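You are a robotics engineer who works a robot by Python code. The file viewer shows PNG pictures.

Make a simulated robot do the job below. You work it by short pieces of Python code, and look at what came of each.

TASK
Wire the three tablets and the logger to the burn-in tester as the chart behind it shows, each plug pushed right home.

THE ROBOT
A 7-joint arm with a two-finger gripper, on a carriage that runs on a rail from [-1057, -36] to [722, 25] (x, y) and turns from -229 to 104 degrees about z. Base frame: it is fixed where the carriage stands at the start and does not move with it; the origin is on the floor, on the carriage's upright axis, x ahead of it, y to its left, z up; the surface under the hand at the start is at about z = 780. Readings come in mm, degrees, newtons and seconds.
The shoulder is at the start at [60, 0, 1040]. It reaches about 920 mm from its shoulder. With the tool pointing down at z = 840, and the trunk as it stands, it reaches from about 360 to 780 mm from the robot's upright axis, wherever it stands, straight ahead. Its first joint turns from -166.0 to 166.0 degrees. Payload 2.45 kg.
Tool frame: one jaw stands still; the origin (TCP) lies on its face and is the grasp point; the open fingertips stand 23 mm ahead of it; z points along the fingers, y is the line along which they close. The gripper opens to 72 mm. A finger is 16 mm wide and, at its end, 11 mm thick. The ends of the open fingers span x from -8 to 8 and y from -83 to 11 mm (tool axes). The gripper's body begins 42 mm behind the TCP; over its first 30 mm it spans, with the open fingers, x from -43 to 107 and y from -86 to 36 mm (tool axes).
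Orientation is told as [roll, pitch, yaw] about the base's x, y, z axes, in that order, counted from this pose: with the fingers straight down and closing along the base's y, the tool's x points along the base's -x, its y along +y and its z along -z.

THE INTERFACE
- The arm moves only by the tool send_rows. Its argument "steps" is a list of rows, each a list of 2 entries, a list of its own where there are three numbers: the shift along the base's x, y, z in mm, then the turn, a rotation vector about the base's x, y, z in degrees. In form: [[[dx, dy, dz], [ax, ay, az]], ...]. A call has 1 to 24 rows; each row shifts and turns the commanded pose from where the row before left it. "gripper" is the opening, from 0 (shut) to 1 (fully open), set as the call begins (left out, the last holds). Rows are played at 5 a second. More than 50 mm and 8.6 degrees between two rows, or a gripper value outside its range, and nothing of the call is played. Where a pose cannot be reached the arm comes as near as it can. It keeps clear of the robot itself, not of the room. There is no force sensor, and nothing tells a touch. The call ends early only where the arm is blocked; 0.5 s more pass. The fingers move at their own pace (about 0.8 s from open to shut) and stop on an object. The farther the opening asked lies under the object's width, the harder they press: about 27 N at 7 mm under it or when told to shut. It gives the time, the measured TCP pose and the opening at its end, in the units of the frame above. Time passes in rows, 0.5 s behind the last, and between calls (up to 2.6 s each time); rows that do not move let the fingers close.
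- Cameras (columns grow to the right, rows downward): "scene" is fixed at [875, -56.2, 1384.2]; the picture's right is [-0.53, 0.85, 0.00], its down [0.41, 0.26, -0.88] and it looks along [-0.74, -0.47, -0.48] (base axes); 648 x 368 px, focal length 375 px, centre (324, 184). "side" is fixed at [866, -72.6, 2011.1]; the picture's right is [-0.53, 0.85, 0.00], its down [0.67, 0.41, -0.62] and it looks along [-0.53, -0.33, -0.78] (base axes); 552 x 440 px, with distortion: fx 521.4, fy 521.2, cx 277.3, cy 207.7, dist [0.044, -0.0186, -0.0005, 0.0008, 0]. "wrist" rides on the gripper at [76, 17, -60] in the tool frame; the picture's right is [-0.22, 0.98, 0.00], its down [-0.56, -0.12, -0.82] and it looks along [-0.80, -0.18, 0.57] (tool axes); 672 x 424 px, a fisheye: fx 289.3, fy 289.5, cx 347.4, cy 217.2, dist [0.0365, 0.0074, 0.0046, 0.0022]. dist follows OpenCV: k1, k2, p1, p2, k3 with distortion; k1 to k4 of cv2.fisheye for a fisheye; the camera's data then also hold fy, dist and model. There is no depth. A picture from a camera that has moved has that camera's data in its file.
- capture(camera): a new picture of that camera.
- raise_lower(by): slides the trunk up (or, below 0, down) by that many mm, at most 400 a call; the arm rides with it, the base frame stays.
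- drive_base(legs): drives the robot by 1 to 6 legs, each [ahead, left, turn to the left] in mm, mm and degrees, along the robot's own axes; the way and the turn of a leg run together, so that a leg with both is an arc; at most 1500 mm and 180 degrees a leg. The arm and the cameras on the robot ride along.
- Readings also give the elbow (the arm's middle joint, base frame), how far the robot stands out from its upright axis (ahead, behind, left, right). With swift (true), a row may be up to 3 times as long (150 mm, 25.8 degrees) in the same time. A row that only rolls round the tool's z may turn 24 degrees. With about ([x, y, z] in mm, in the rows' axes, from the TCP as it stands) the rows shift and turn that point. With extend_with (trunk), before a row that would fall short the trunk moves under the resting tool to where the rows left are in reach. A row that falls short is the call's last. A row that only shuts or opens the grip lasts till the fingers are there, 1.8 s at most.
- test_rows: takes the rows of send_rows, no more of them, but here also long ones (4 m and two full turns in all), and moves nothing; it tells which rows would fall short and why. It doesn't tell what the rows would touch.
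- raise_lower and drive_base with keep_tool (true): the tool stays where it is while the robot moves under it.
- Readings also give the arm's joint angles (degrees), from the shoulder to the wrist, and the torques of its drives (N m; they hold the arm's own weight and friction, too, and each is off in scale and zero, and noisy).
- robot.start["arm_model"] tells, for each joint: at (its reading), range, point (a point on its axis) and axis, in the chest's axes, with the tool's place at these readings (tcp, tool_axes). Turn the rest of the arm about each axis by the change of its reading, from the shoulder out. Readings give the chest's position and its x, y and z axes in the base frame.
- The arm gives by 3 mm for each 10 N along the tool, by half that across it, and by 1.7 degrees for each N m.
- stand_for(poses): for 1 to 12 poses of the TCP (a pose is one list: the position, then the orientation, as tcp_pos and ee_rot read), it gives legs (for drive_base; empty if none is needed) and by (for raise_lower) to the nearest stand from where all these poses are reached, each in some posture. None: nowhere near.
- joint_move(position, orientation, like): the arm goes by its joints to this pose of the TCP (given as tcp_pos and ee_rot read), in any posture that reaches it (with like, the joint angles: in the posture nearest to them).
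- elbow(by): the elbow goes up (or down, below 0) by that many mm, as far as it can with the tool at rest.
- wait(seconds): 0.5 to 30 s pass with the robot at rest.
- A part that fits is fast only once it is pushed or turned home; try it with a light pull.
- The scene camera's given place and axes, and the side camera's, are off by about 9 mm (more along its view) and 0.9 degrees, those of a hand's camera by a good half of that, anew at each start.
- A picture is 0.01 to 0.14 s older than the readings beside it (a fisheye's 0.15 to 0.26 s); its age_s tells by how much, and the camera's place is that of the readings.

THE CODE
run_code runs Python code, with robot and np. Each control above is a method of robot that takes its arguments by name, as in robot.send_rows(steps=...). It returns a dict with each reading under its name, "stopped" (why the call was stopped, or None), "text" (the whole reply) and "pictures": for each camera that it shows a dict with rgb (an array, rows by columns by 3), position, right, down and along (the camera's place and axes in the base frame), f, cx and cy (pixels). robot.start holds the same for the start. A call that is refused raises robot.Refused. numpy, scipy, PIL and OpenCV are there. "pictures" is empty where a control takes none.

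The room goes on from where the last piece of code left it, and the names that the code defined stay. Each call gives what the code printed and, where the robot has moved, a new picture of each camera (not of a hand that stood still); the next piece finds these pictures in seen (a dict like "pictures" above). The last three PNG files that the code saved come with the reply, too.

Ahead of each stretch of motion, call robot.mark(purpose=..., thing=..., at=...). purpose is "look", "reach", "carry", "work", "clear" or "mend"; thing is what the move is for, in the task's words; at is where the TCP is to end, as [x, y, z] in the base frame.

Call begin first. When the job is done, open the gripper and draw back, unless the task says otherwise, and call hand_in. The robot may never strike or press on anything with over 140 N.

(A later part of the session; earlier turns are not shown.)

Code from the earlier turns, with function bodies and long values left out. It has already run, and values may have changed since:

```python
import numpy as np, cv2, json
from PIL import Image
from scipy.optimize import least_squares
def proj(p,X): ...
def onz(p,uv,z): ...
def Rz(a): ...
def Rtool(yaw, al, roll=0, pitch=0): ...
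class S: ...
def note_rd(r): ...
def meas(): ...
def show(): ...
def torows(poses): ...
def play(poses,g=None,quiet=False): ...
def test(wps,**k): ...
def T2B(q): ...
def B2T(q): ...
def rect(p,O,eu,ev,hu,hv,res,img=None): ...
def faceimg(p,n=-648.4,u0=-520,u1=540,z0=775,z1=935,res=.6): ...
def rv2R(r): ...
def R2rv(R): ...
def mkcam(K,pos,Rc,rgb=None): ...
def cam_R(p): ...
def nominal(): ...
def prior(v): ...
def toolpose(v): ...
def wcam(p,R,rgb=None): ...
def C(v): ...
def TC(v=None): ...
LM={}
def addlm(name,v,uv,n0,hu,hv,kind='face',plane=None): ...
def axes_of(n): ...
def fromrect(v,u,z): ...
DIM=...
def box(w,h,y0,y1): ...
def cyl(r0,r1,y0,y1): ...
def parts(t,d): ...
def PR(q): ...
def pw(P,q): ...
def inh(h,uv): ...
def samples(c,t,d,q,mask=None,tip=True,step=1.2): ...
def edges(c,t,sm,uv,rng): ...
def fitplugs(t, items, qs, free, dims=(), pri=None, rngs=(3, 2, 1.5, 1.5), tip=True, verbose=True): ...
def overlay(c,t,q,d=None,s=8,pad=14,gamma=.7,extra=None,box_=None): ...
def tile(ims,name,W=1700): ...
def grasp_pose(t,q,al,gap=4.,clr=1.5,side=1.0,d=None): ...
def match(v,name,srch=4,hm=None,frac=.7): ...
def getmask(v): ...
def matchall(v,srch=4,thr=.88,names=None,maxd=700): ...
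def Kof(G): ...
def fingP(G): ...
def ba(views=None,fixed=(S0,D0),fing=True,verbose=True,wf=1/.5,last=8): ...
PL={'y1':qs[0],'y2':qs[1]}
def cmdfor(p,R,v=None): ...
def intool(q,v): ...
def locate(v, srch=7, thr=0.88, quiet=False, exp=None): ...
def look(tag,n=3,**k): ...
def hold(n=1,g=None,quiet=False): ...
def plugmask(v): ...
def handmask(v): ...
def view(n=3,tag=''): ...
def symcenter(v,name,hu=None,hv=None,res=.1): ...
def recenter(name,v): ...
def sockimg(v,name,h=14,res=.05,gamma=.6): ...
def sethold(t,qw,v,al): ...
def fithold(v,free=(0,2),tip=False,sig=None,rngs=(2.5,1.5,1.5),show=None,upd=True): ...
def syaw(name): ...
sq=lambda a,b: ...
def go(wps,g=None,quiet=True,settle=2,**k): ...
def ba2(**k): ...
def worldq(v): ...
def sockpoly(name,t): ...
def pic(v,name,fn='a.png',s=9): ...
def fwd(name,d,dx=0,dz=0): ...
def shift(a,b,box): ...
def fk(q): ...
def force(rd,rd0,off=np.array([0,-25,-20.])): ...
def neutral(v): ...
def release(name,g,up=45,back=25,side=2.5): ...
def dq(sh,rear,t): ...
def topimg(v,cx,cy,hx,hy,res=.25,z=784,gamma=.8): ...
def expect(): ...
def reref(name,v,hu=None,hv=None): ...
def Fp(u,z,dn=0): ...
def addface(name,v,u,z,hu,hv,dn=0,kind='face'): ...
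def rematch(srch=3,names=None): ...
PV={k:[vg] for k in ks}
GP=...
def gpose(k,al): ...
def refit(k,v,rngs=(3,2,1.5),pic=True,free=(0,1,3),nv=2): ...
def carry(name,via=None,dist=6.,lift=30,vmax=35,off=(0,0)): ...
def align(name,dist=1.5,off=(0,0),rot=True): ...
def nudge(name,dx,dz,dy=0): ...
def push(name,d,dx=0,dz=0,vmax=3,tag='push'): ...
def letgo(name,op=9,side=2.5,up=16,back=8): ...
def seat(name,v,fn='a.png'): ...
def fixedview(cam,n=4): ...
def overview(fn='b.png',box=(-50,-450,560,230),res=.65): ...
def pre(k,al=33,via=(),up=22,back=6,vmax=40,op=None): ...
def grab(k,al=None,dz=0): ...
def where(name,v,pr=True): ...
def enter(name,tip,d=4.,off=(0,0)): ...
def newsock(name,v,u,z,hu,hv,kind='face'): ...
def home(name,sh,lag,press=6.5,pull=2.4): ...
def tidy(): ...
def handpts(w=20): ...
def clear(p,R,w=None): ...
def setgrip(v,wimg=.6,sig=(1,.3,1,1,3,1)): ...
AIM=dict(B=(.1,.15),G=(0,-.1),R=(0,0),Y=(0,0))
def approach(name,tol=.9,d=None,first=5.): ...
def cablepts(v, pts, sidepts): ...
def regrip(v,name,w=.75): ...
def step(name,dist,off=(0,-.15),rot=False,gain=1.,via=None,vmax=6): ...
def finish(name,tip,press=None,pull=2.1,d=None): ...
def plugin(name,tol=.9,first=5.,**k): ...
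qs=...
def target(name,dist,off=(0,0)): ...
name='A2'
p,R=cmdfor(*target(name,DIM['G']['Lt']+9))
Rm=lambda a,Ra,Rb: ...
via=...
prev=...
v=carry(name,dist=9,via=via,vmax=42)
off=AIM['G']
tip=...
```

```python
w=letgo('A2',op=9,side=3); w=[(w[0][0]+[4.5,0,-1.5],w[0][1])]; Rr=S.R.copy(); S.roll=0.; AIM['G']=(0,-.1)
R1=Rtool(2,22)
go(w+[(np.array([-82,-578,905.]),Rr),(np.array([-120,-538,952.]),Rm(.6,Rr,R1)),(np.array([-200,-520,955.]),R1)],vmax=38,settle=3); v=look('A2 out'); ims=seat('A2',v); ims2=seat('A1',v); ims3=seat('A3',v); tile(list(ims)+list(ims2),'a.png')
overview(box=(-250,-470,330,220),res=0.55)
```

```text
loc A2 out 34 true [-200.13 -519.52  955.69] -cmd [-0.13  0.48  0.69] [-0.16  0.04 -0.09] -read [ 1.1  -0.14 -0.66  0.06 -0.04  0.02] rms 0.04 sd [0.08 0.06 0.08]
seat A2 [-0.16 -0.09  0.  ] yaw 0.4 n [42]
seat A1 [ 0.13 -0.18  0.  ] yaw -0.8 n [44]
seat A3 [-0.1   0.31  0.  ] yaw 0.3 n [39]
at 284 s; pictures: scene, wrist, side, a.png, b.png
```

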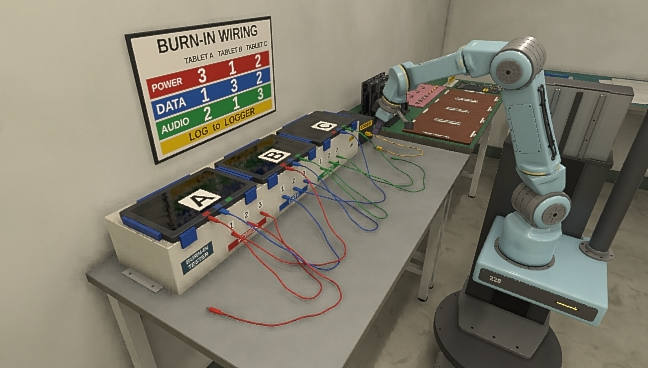

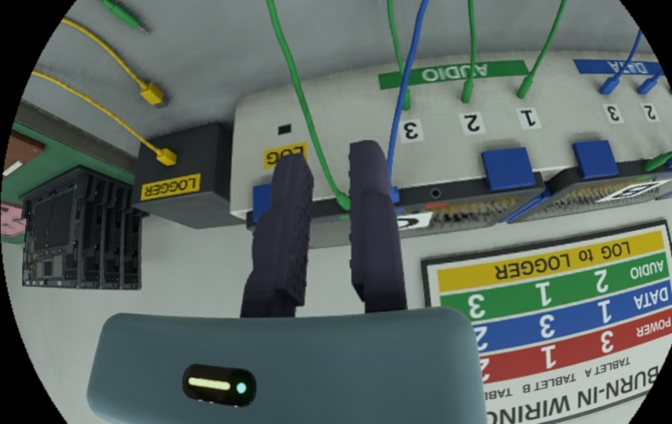

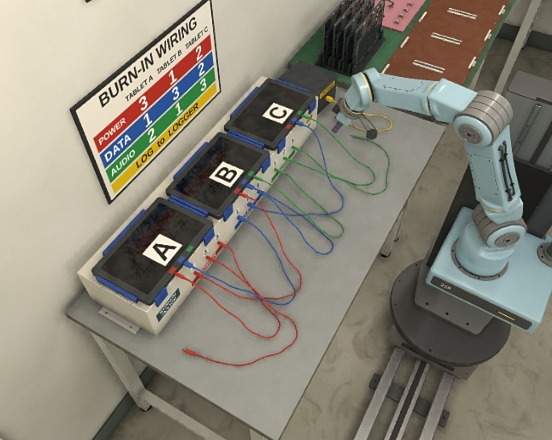

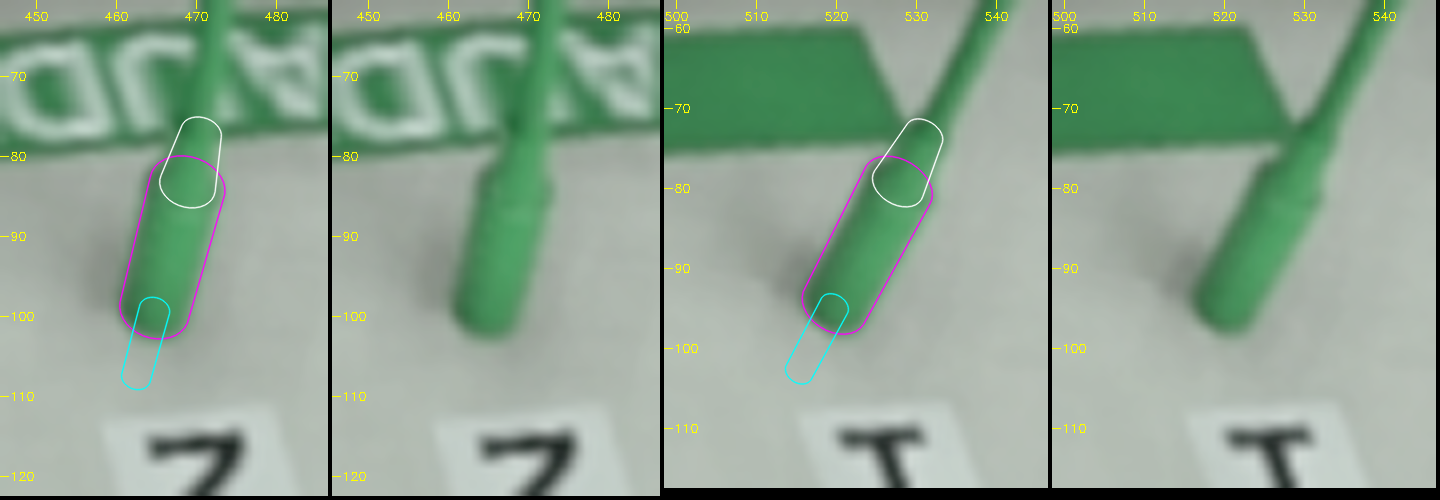

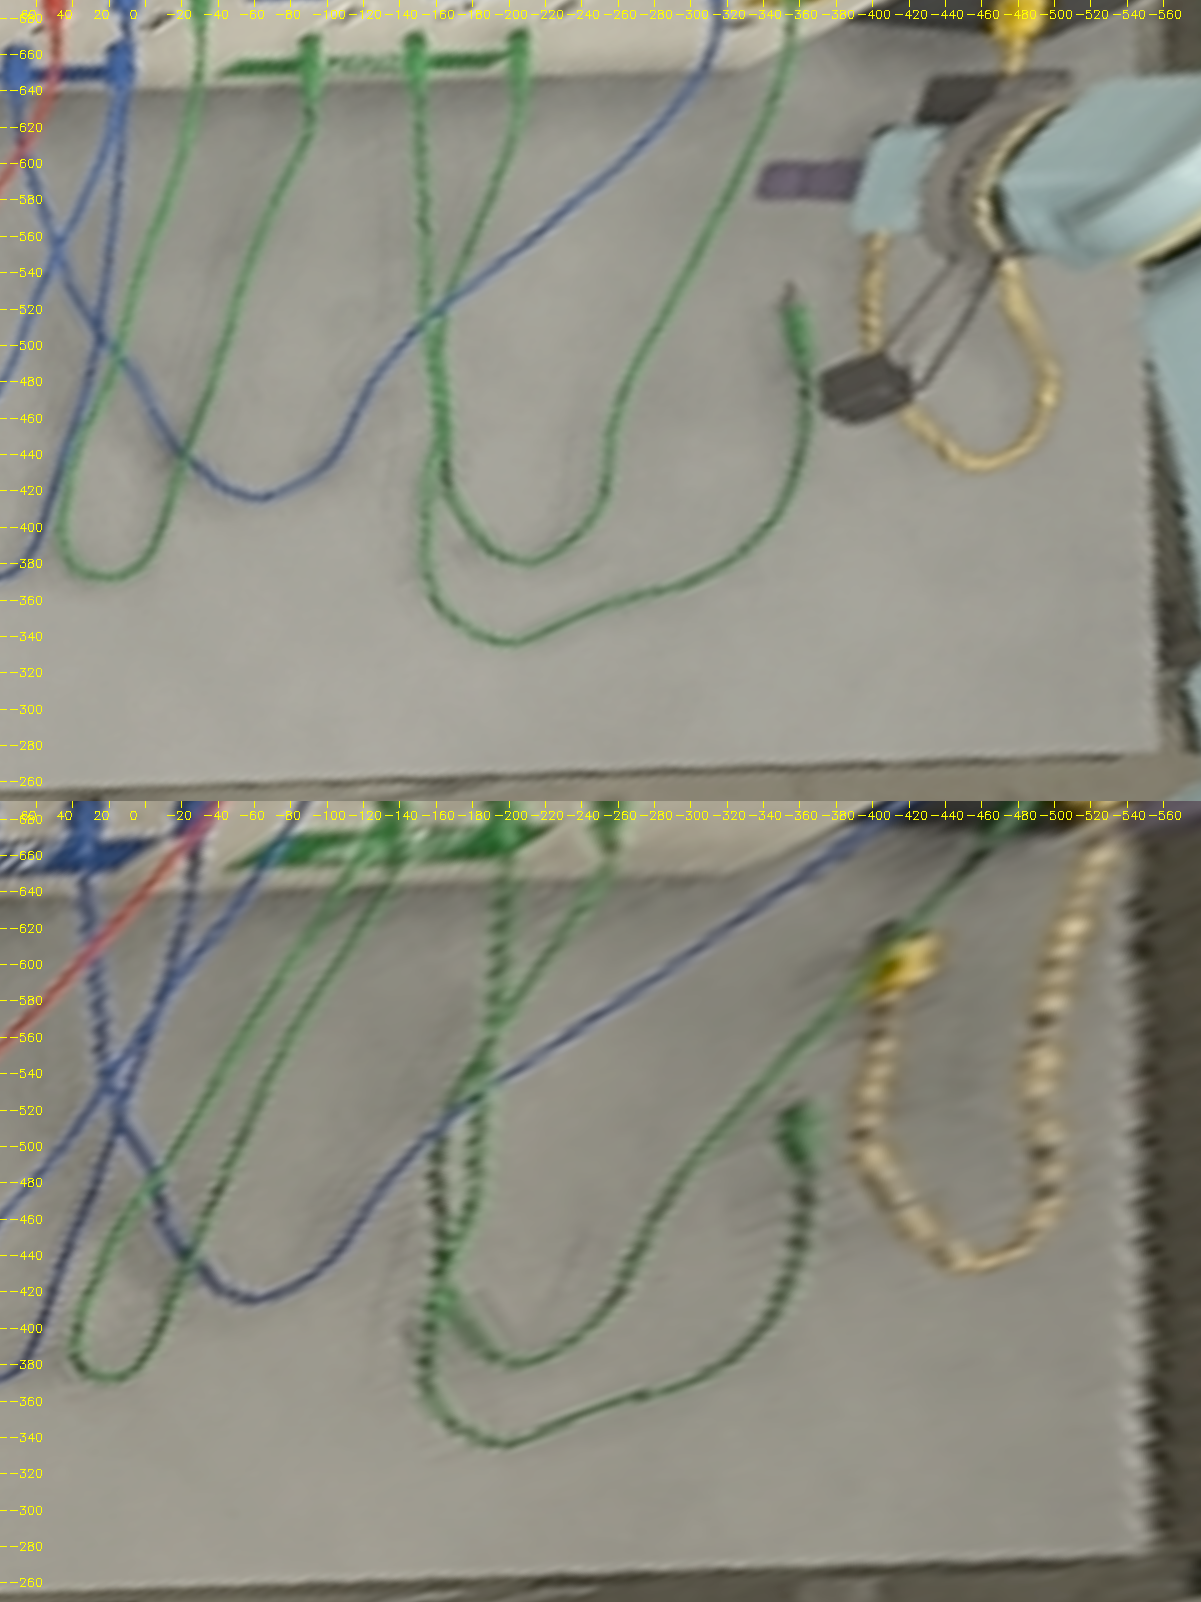

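```python
S.thing='green audio plug for tablet A'; GP['G']['side']=1.6
PL['g6']=dq(np.array([-354.,-520]),(-359.5,-498),'G'); PL['g6'][2]=784.6; PV['g6']=[]
refit('g6',v,nv=1,pic=False); q=PL['g6']; assert abs(q[0]+354)<6 and abs(q[1]+520)<6 and abs(q[3]-14)<10
gp,gR=gpose('g6',33); Rq=Rz(q[3])
robot.mark(purpose='reach',thing=S.thing,at=gp.round().tolist())
go([(np.array([-300,-495,945.]),Rtool(8,22)),(gp+Rq@[0,36,66],Rtool(q[3],23))],g=17/72,vmax=45,settle=3)
v=look('g6 look'); PV['g6']=[]; refit('g6',v,nv=1,pic=False)
v=pre('g6',up=20)
qs,_=fitplugs('G',[(C(u),getmask(u),0) for u in PV['g6']],[PL['g6']],(0,1,2,3),tip=False,rngs=(3,2,1.5))
```

```text
fit [(63, 0.12)] [[-355.98, -521.43, 784.6, 10.54, 0.0, 0.0]] {}
  moved [-1.98 -1.43  0.   -3.49  0.    0.  ]
loc g6 look 19 true [-359.73 -462.71  869.65] -cmd [ 1.5  -0.05 -1.5 ] [ 0.15  0.13 -0.04] -read [ 0.35 -0.43  0.86 -0.08 -0.05 -0.  ] rms 0.03 sd [0.12 0.24 0.13]
fit [(65, 0.14)] [[-355.92, -521.37, 784.6, 9.8, 0.0, 0.0]] {}
  moved [ 0.06  0.06  0.   -0.74  0.    0.  ]
loc g6 pre 17 true [-355.11 -491.85  825.93] -cmd [ 1.68  0.19 -0.71] [ 0.01 -0.02  0.09] -read [ 0.63 -1.11  0.02  0.07  0.    0.05] rms 0.07 sd [0.11 0.16 0.1 ]
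fit [(65, 0.14), (72, 0.15)] [[-355.99, -521.54, 784.6, 9.67, 0.0, 0.0]] {}
  moved [-0.07 -0.17  0.   -0.13  0.    0.  ]
fit [(65, 0.15), (71, 0.11)] [[-355.99, -520.94, 784.9, 9.71, 0.0, 0.0]] {}
at 288 s; pictures: scene, wrist, side, a.png
```

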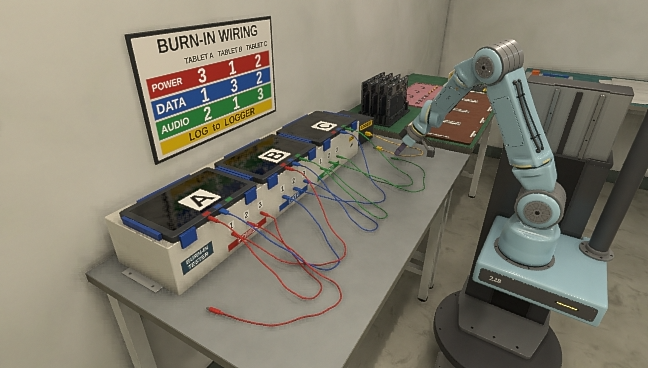

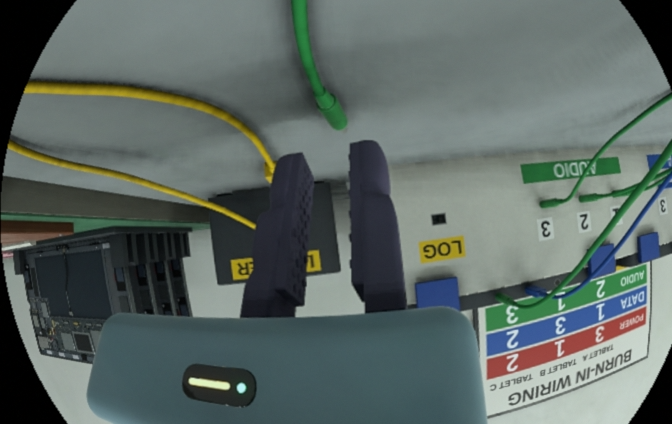

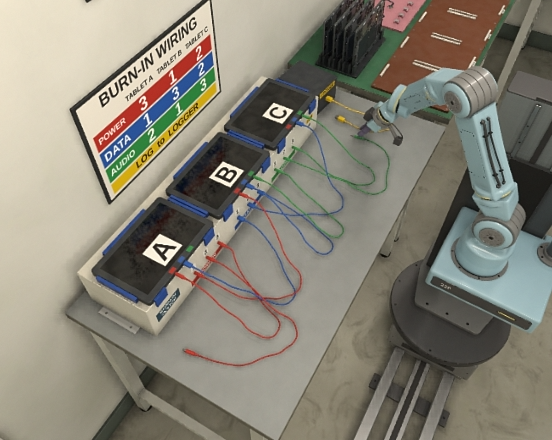

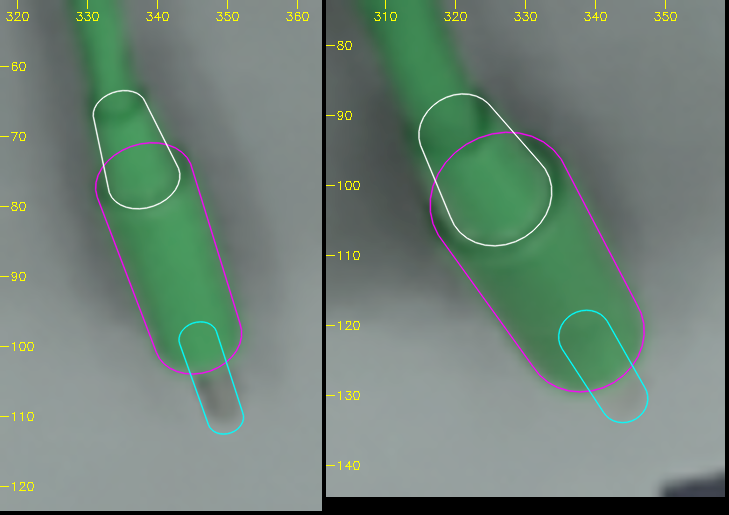

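```python
PL['g6']=np.array([-355.99,-521.05,784.8,9.7,0,0])
e=grab('g6',dz=.1)
assert e[2]<1.6 and 7.5<S.rd['grip_width']<9.5
S.tmouth=None
robot.mark(purpose='carry',thing=S.thing,at=[362,-586,939])
go([(S.p+[1,1,16],S.R),(np.array([-340,-490,920.]),Rtool(7,33)),(np.array([-270,-485,1000.]),Rtool(4,33)),(np.array([-190,-485,1020.]),Rtool(2,33))],vmax=42,settle=2); show()
```

```text
t 289.6 tcp [-355.9 -495.6  806.9] dev [0.08 2.29 0.74] [0.21 0.01 0.29] w 8.3 stop None q [91.5, 26.6, -28.1, 118.8, 68.0, 35.3, -110.1] tq [-1.21, -14.52, -2.56, -6.23, 0.3, -0.01, -0.08]
  tcp-goal [-0.61  0.43  1.13] n 19
held [ -3.8  -23.27 -21.66   0.    -0.31   0.  ] [-0.16 -0.31 -0.07]
fit [(38, 0.13)] [[-3.63, -23.27, -21.26, 0.0, -0.47, 0.0]] {}
t 292.0 tcp [-190.6 -486.4 1021.5] dev [-0.6 -1.4  1.5] [0.2  0.09 0.05] w 8.3 stop None q [45.5, 4.4, -46.3, 106.0, -3.8, 44.6, -19.3] tq [-0.99, -6.64, -1.95, -9.39, -0.13, -0.62, -0.11]
at 292 s; pictures: scene, wrist, side, a.png
```

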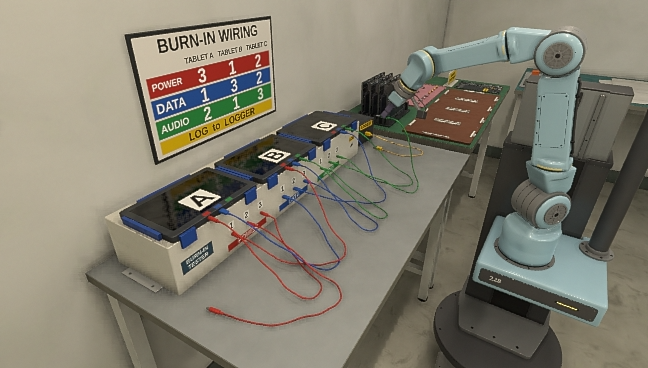

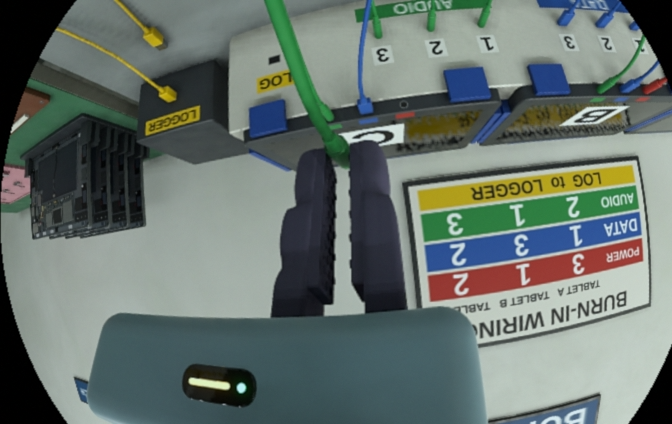

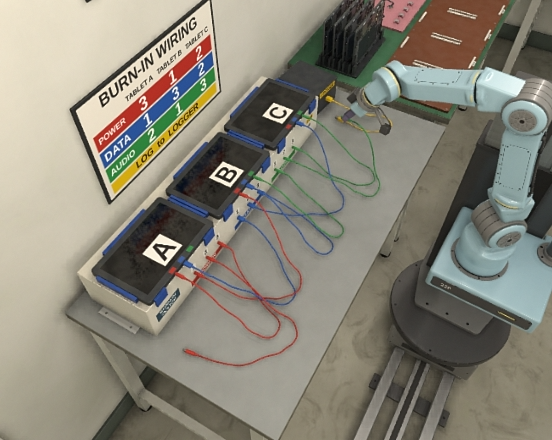

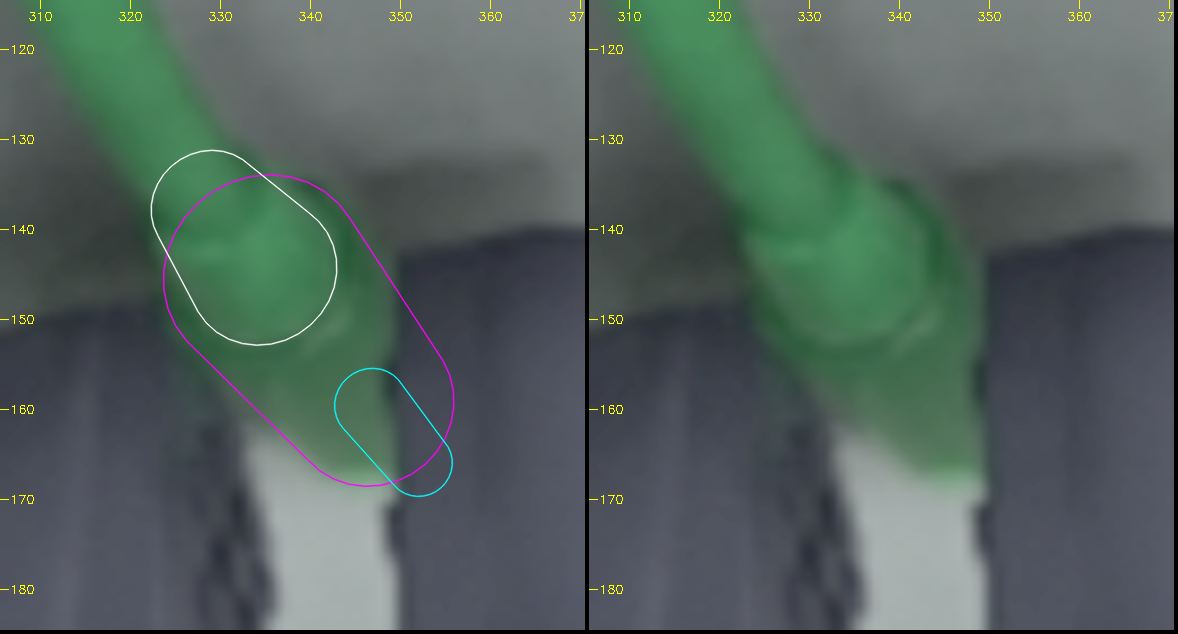

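```python
r=robot.drive_base(legs=[[455,16,0]]); note_rd(r); S.p,S.R=meas(); print(r['stopped'],r['tcp_pos'],r['grip_width'])
v=look('g6 carried'); q=fithold(v,free=(0,2,4),sig=[1,.3,1,1,10,1],show='a.png',upd=False)
d=fixedview('side'); s=fixedview('scene')
Image.fromarray(np.vstack([cv2.resize(s['rgb'][80:330,170:470],None,fx=3.4,fy=3.4,interpolation=cv2.INTER_CUBIC),cv2.resize(d['rgb'][100:350,140:440],None,fx=3.4,fy=3.4,interpolation=cv2.INTER_CUBIC)])).save('b.png')
```

```text
None [255.4, -470.5, 1021.1] 8.3
loc g6 carried 40 true [ 256.33 -471.04 1021.26] -cmd [ 0.93 -0.54  0.16] [ 0.06  0.06 -0.01] -read [ 1.67  0.17  0.09 -0.   -0.01 -0.06] rms 0.14 sd [0.1  0.09 0.09]
fit [(39, 0.15)] [[-3.68, -23.27, -21.26, 0.0, -0.85, 0.0]] {}
at 295 s; pictures: scene, wrist, side, a.png, b.png
```

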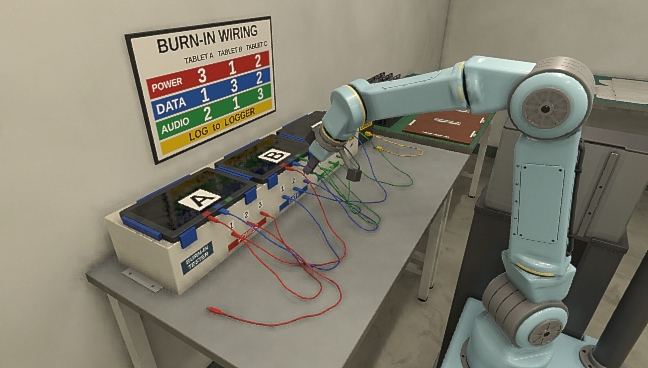

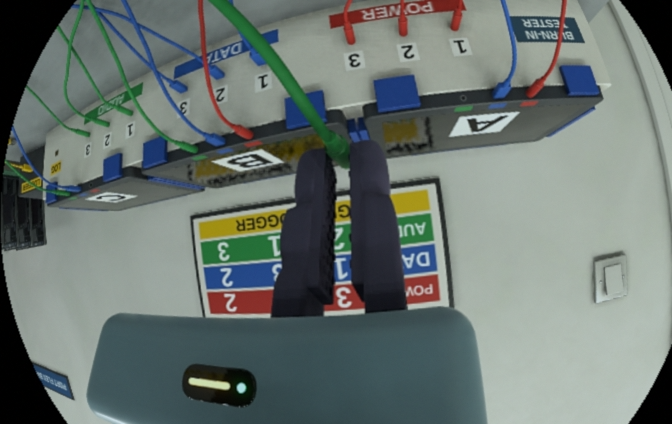

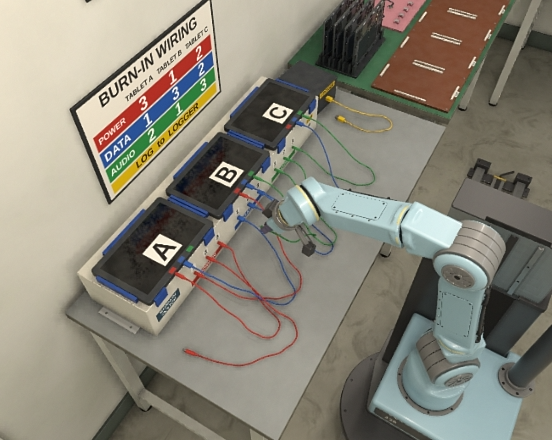

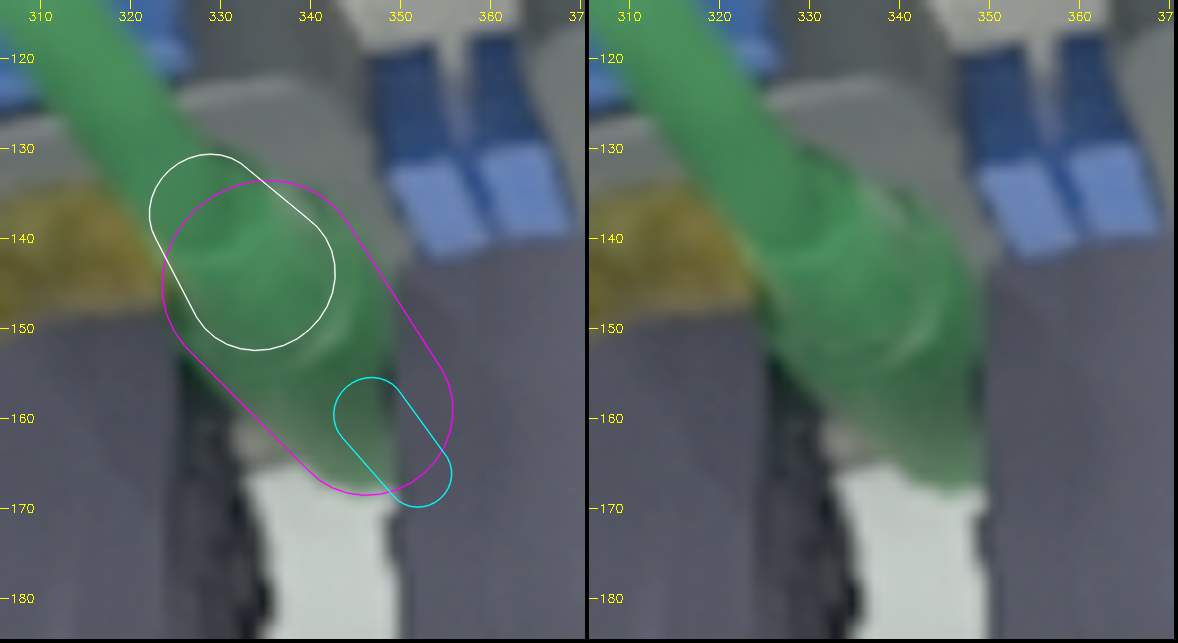

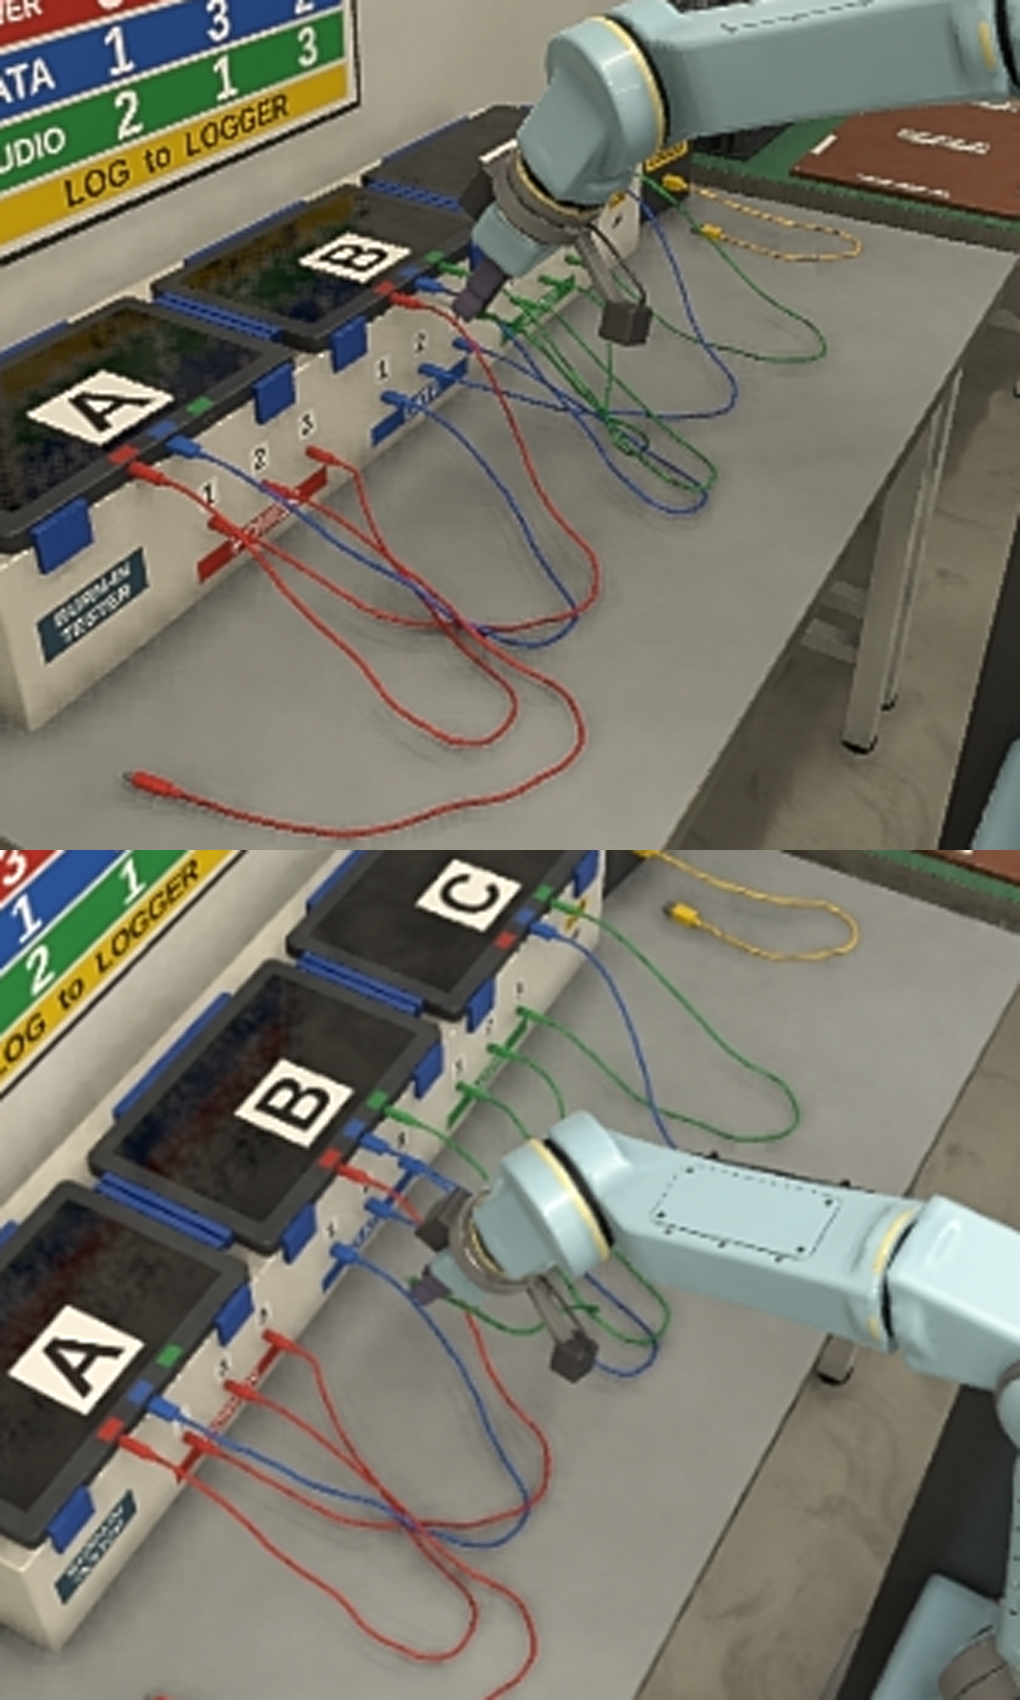

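```python
def avg(cam,n=6):
    return np.mean([robot.capture(camera=cam)['pictures'][cam]['rgb'].astype(np.float32) for _ in range(n)],0)
A=avg('scene'); B=avg('side')
za=cv2.resize(np.clip((A[160:240,310:400]-30)*1.7,0,255).astype(np.uint8),None,fx=10,fy=10,interpolation=cv2.INTER_CUBIC)
zb=cv2.resize(np.clip((B[185:265,260:350]-30)*1.6,0,255).astype(np.uint8),None,fx=10,fy=10,interpolation=cv2.INTER_CUBIC)
Image.fromarray(np.hstack([za,zb])).save('a.png')
Image.fromarray(cv2.resize(v['rgb'][0:200,0:300],None,fx=4,fy=4,interpolation=cv2.INTER_CUBIC)).save('b.png')
```

```text
at 295 s; pictures: a.png, b.png
```

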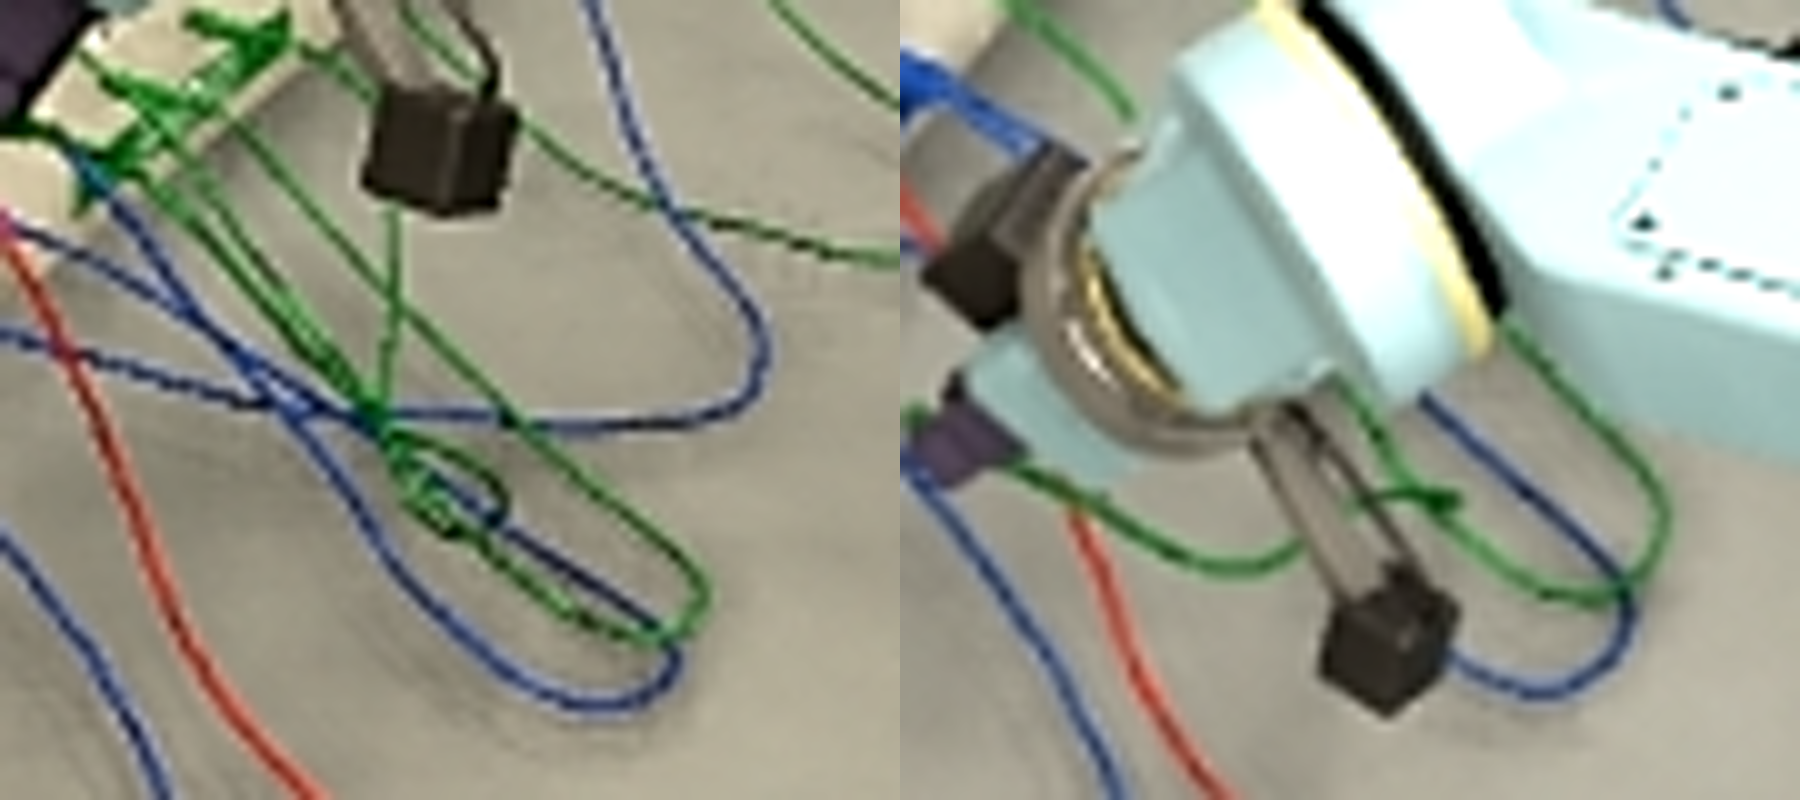

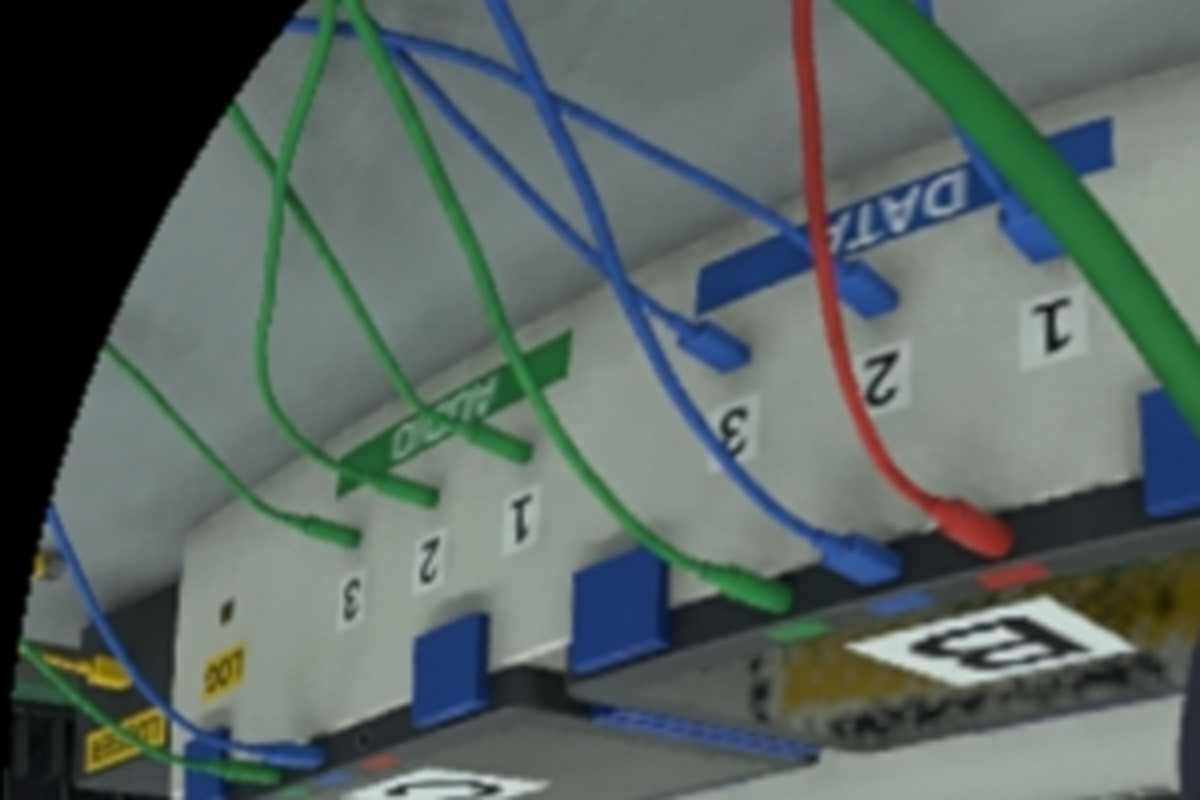

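```python
cs,cd=C(s),C(d)
def tri(a,b):
    r=least_squares(lambda X:np.r_[proj(cs,X)[0]-a,proj(cd,X)[0]-b],[80,-450,850.]); return r.x.round(0),np.abs(r.fun).max().round(1)
for a,b in [((360.5,210),(315.5,234.5)),((355,213),(315.5,234.5)),((348,202),(305,234.5)),((348,202),(301,239)),((353,204),(311,234))]: print(tri(np.array(a),np.array(b)))
# epipolar strips for a closer look
def ray(c,uv,zs): return np.array([onz(c,np.array(uv,float),z)[0] for z in zs])
for a in [(360.5,210),(355,213),(348,202),(349,190),(338,195),(330,182)]:
    Xs=ray(cs,a,np.arange(790,1001,35)); print(a,[(X.round().tolist(),proj(cd,X)[0].round().tolist()) for X in Xs])
```

```text
(array([  93., -421.,  828.]), np.float64(0.4))
(array([  83., -433.,  808.]), np.float64(2.3))
(array([ 138., -434.,  873.]), np.float64(0.7))
(array([ 164., -426.,  889.]), np.float64(1.4))
(array([ 121., -426.,  860.]), np.float64(1.2))
Traceback (most recent call last):
  File "code140", line 8, in <module>
    Xs=ray(cs,a,np.arange(790,1001,35)); print(a,[(X.round().tolist(),proj(cd,X)[0].round().tolist()) for X in Xs])
  File "code140", line 6, in ray
    def ray(c,uv,zs): return np.array([onz(c,np.array(uv,float),z)[0] for z in zs])
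                                       ~~~^^^^^^^^^^^^^^^^^^^^^^^^
  File "code2", line 39, in onz
    def onz(p,uv,z): return onplane(p,uv,[0,0,1],z)
                            ~~~~~~~^^^^^^^^^^^^^^^^
  File "code2", line 37, in onplane
    d=ray(p,uv); o=np.array(p['position'],float); n=np.array(n,float)
TypeError: ray() missing 1 required positional argument: 'zs'
at 295 s; pictures: none, as the robot has not moved
```

```python
import linecache,ast
found={}
for i in range(1,141):
    L=linecache.getlines('code%d'%i)
    if not L: continue
    src=''.join(L)
    try: T=ast.parse(src)
    except Exception: continue
    for n in T.body:
        if isinstance(n,ast.FunctionDef): found.setdefault(n.name,[]).append((i,ast.get_source_segment(src,n)))
for nm in ['ray','tri','avg']: print(nm,[(i,t) for i,t in found[nm]])
print([k for k in found if not callable(globals().get(k))])
```

```text
ray [(2, "def ray(p,uv):\n    uv=np.atleast_2d(np.array(uv,float)); fx=p['f']; fy=p.get('fy',fx); m=p.get('model')\n    x=(uv[:,0]-p['cx'])/fx; y=(uv[:,1]-p['cy'])/fy\n    if m=='fisheye':\n        td=np.hypot(x,y); th=td.copy(); k=p['dist']\n        for _ in range(20):\n            f=th*(1+k[0]*th**2+k[1]*th**4+k[2]*th**6+k[3]*th**8)-td\n            th-=f/(1+3*k[0]*th**2+5*k[1]*th**4+7*k[2]*th**6+9*k[3]*th**8)\n        s=np.sin(th)/np.maximum(td,1e-9); d=np.c_[x*s,y*s,np.cos(th)]\n    else:\n        if m=='radial':\n            xy=cv2.undistortPoints(np.c_[x,y].reshape(-1,1,2),np.eye(3),np.array(p['dist'])).reshape(-1,2); x,y=xy.T\n        d=np.c_[x,y,np.ones_like(x)]; d/=np.linalg.norm(d,axis=1)[:,None]\n    return d@cam_R(p)"), (140, 'def ray(c,uv,zs): return np.array([onz(c,np.array(uv,float),z)[0] for z in zs])')]
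tri [(2, "def tri(obs):\n    A=np.zeros((3,3));b=np.zeros(3)\n    for p,uv in obs:\n        d=ray(p,uv)[0]; M=np.eye(3)-np.outer(d,d); A+=M; b+=M@np.array(p['position'])\n    X=np.linalg.solve(A,b); return X,[np.round(proj(p,X)[0]-uv,1) for p,uv in obs]"), (140, 'def tri(a,b):\n    r=least_squares(lambda X:np.r_[proj(cs,X)[0]-a,proj(cd,X)[0]-b],[80,-450,850.]); return r.x.round(0),np.abs(r.fun).max().round(1)')]
avg [(2, "def avg(cam,n=6):\n    ims=[]\n    for i in range(n):\n        r=robot.capture(camera=cam); p=r['pictures'][cam]; ims.append(p['rgb'].astype(np.float32))\n    p=dict(p); p['rgb']=np.clip(np.mean(ims,0)+.5,0,255).astype(np.uint8); p['rd']={k:v for k,v in r.items() if k not in('pictures','text')}\n    return p"), (139, "def avg(cam,n=6):\n    return np.mean([robot.capture(camera=cam)['pictures'][cam]['rgb'].astype(np.float32) for _ in range(n)],0)")]
['up']
at 295 s; pictures: none, as the robot has not moved
```

```python
for nm in ['ray','tri','avg']: exec(found[nm][0][1],globals())
print(found['up']); exec(found['up'][-1][1],globals())
import re
print([k for k in found if re.search(r'\bup\(',found[k][-1][1])])
for a_ in [(360.5,210),(355,213),(348,202),(349,190),(349.5,182),(338,192),(330,182)]:
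    Xs=[onz(cs,np.array(a_,float),z)[0] for z in np.arange(790,1001,35)]; print(a_,[(X.round().tolist(),proj(cd,X)[0].round().tolist()) for X in Xs])
```

```text
[(1, 'def up(img,name,s=3,box=None):\n    if box is not None:\n        x0,y0,x1,y1=box; img=img[y0:y1,x0:x1]\n    im=cv2.resize(img,None,fx=s,fy=s,interpolation=cv2.INTER_CUBIC)\n    Image.fromarray(im).save(name)')]
['up']
(360.5, 210) [([40.0, -445.0, 790.0], [317.0, 226.0]), ([89.0, -422.0, 825.0], [316.0, 234.0]), ([137.0, -398.0, 860.0], [316.0, 243.0]), ([186.0, -375.0, 895.0], [315.0, 252.0]), ([234.0, -352.0, 930.0], [315.0, 263.0]), ([283.0, -329.0, 965.0], [314.0, 275.0]), ([332.0, -306.0, 1000.0], [314.0, 287.0])]
(355, 213) [([63.0, -451.0, 790.0], [311.0, 230.0]), ([110.0, -427.0, 825.0], [311.0, 238.0]), ([157.0, -404.0, 860.0], [310.0, 247.0]), ([205.0, -380.0, 895.0], [310.0, 257.0]), ([252.0, -357.0, 930.0], [310.0, 267.0]), ([299.0, -333.0, 965.0], [309.0, 279.0]), ([347.0, -310.0, 1000.0], [309.0, 292.0])]
(348, 202) [([21.0, -497.0, 790.0], [304.0, 214.0]), ([71.0, -471.0, 825.0], [304.0, 222.0]), ([121.0, -445.0, 860.0], [304.0, 231.0]), ([171.0, -418.0, 895.0], [304.0, 241.0]), ([220.0, -392.0, 930.0], [303.0, 251.0]), ([270.0, -366.0, 965.0], [303.0, 263.0]), ([320.0, -340.0, 1000.0], [303.0, 276.0])]
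(349, 190) [([-44.0, -530.0, 790.0], [305.0, 195.0]), ([10.0, -502.0, 825.0], [305.0, 203.0]), ([63.0, -474.0, 860.0], [305.0, 212.0]), ([117.0, -445.0, 895.0], [305.0, 222.0]), ([170.0, -417.0, 930.0], [305.0, 233.0]), ([224.0, -389.0, 965.0], [304.0, 245.0]), ([277.0, -361.0, 1000.0], [304.0, 258.0])]
(349.5, 182) [([-91.0, -554.0, 790.0], [306.0, 182.0]), ([-35.0, -525.0, 825.0], [306.0, 190.0]), ([22.0, -495.0, 860.0], [306.0, 199.0]), ([78.0, -466.0, 895.0], [305.0, 209.0]), ([134.0, -436.0, 930.0], [305.0, 220.0]), ([190.0, -407.0, 965.0], [305.0, 232.0]), ([247.0, -377.0, 1000.0], [305.0, 246.0])]
(338, 192) [([-13.0, -553.0, 790.0], [294.0, 198.0]), ([38.0, -523.0, 825.0], [294.0, 207.0]), ([90.0, -494.0, 860.0], [294.0, 216.0]), ([142.0, -464.0, 895.0], [294.0, 226.0]), ([194.0, -435.0, 930.0], [294.0, 236.0]), ([245.0, -406.0, 965.0], [294.0, 248.0]), ([297.0, -376.0, 1000.0], [294.0, 262.0])]
(330, 182) [([-55.0, -608.0, 790.0], [285.0, 182.0]), ([-1.0, -576.0, 825.0], [285.0, 191.0]), ([53.0, -543.0, 860.0], [286.0, 200.0]), ([107.0, -510.0, 895.0], [286.0, 210.0]), ([161.0, -478.0, 930.0], [286.0, 221.0]), ([216.0, -445.0, 965.0], [286.0, 233.0]), ([270.0, -412.0, 1000.0], [287.0, 246.0])]
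at 295 s; pictures: none, as the robot has not moved
```

```python
regrip(v,'Ag',.9)
go([(np.array([300,-515,990.]),Rtool(2,33)),(np.array([340,-555,955.]),Rtool(2,33))],vmax=22,settle=3); show()
v=look('g6 near'); q=fithold(v,free=(0,2,3,4),sig=[1,.3,1,3,10,1],show='a.png',upd=False)
def zoom(fn='b.png',bs=(80,330,170,470),bd=(100,350,140,440),k=3.4):
    d_=fixedview('side'); s_=fixedview('scene'); S.side,S.scene=d_,s_
    f=lambda im,b:cv2.resize(im[b[0]:b[1],b[2]:b[3]],None,fx=k,fy=k,interpolation=cv2.INTER_CUBIC)
    Image.fromarray(np.vstack([f(s_['rgb'],bs),f(d_['rgb'],bd)])).save(fn)
zoom(bs=(120,280,200,420),bd=(130,300,170,390),k=5)
```

```text
fit [(39, 0.15)] [[-3.68, -23.27, -21.26, 0.0, -0.85, 0.0]] {}
t 297.8 tcp [ 341.2 -554.3  954.3] dev [ 1.2  0.7 -0.7] [ 0.1  0.  -0.4] w 8.3 stop None q [48.8, 22.2, -40.3, 97.5, 10.4, 38.6, -17.8] tq [-1.18, -13.83, -3.79, -8.12, -0.11, -0.69, -0.05]
loc g6 near 25 true [ 340.27 -555.03  954.68] -cmd [ 0.27 -0.03 -0.32] [ 0.11 -0.07 -0.18] -read [-0.46 -0.74  0.44 -0.07 -0.02  0.08] rms 0.12 sd [0.08 0.07 0.06]
fit [(39, 0.1)] [[-4.25, -23.27, -21.39, -1.66, -0.3, 0.0]] {}
at 298 s; pictures: scene, wrist, side, a.png, b.png
```

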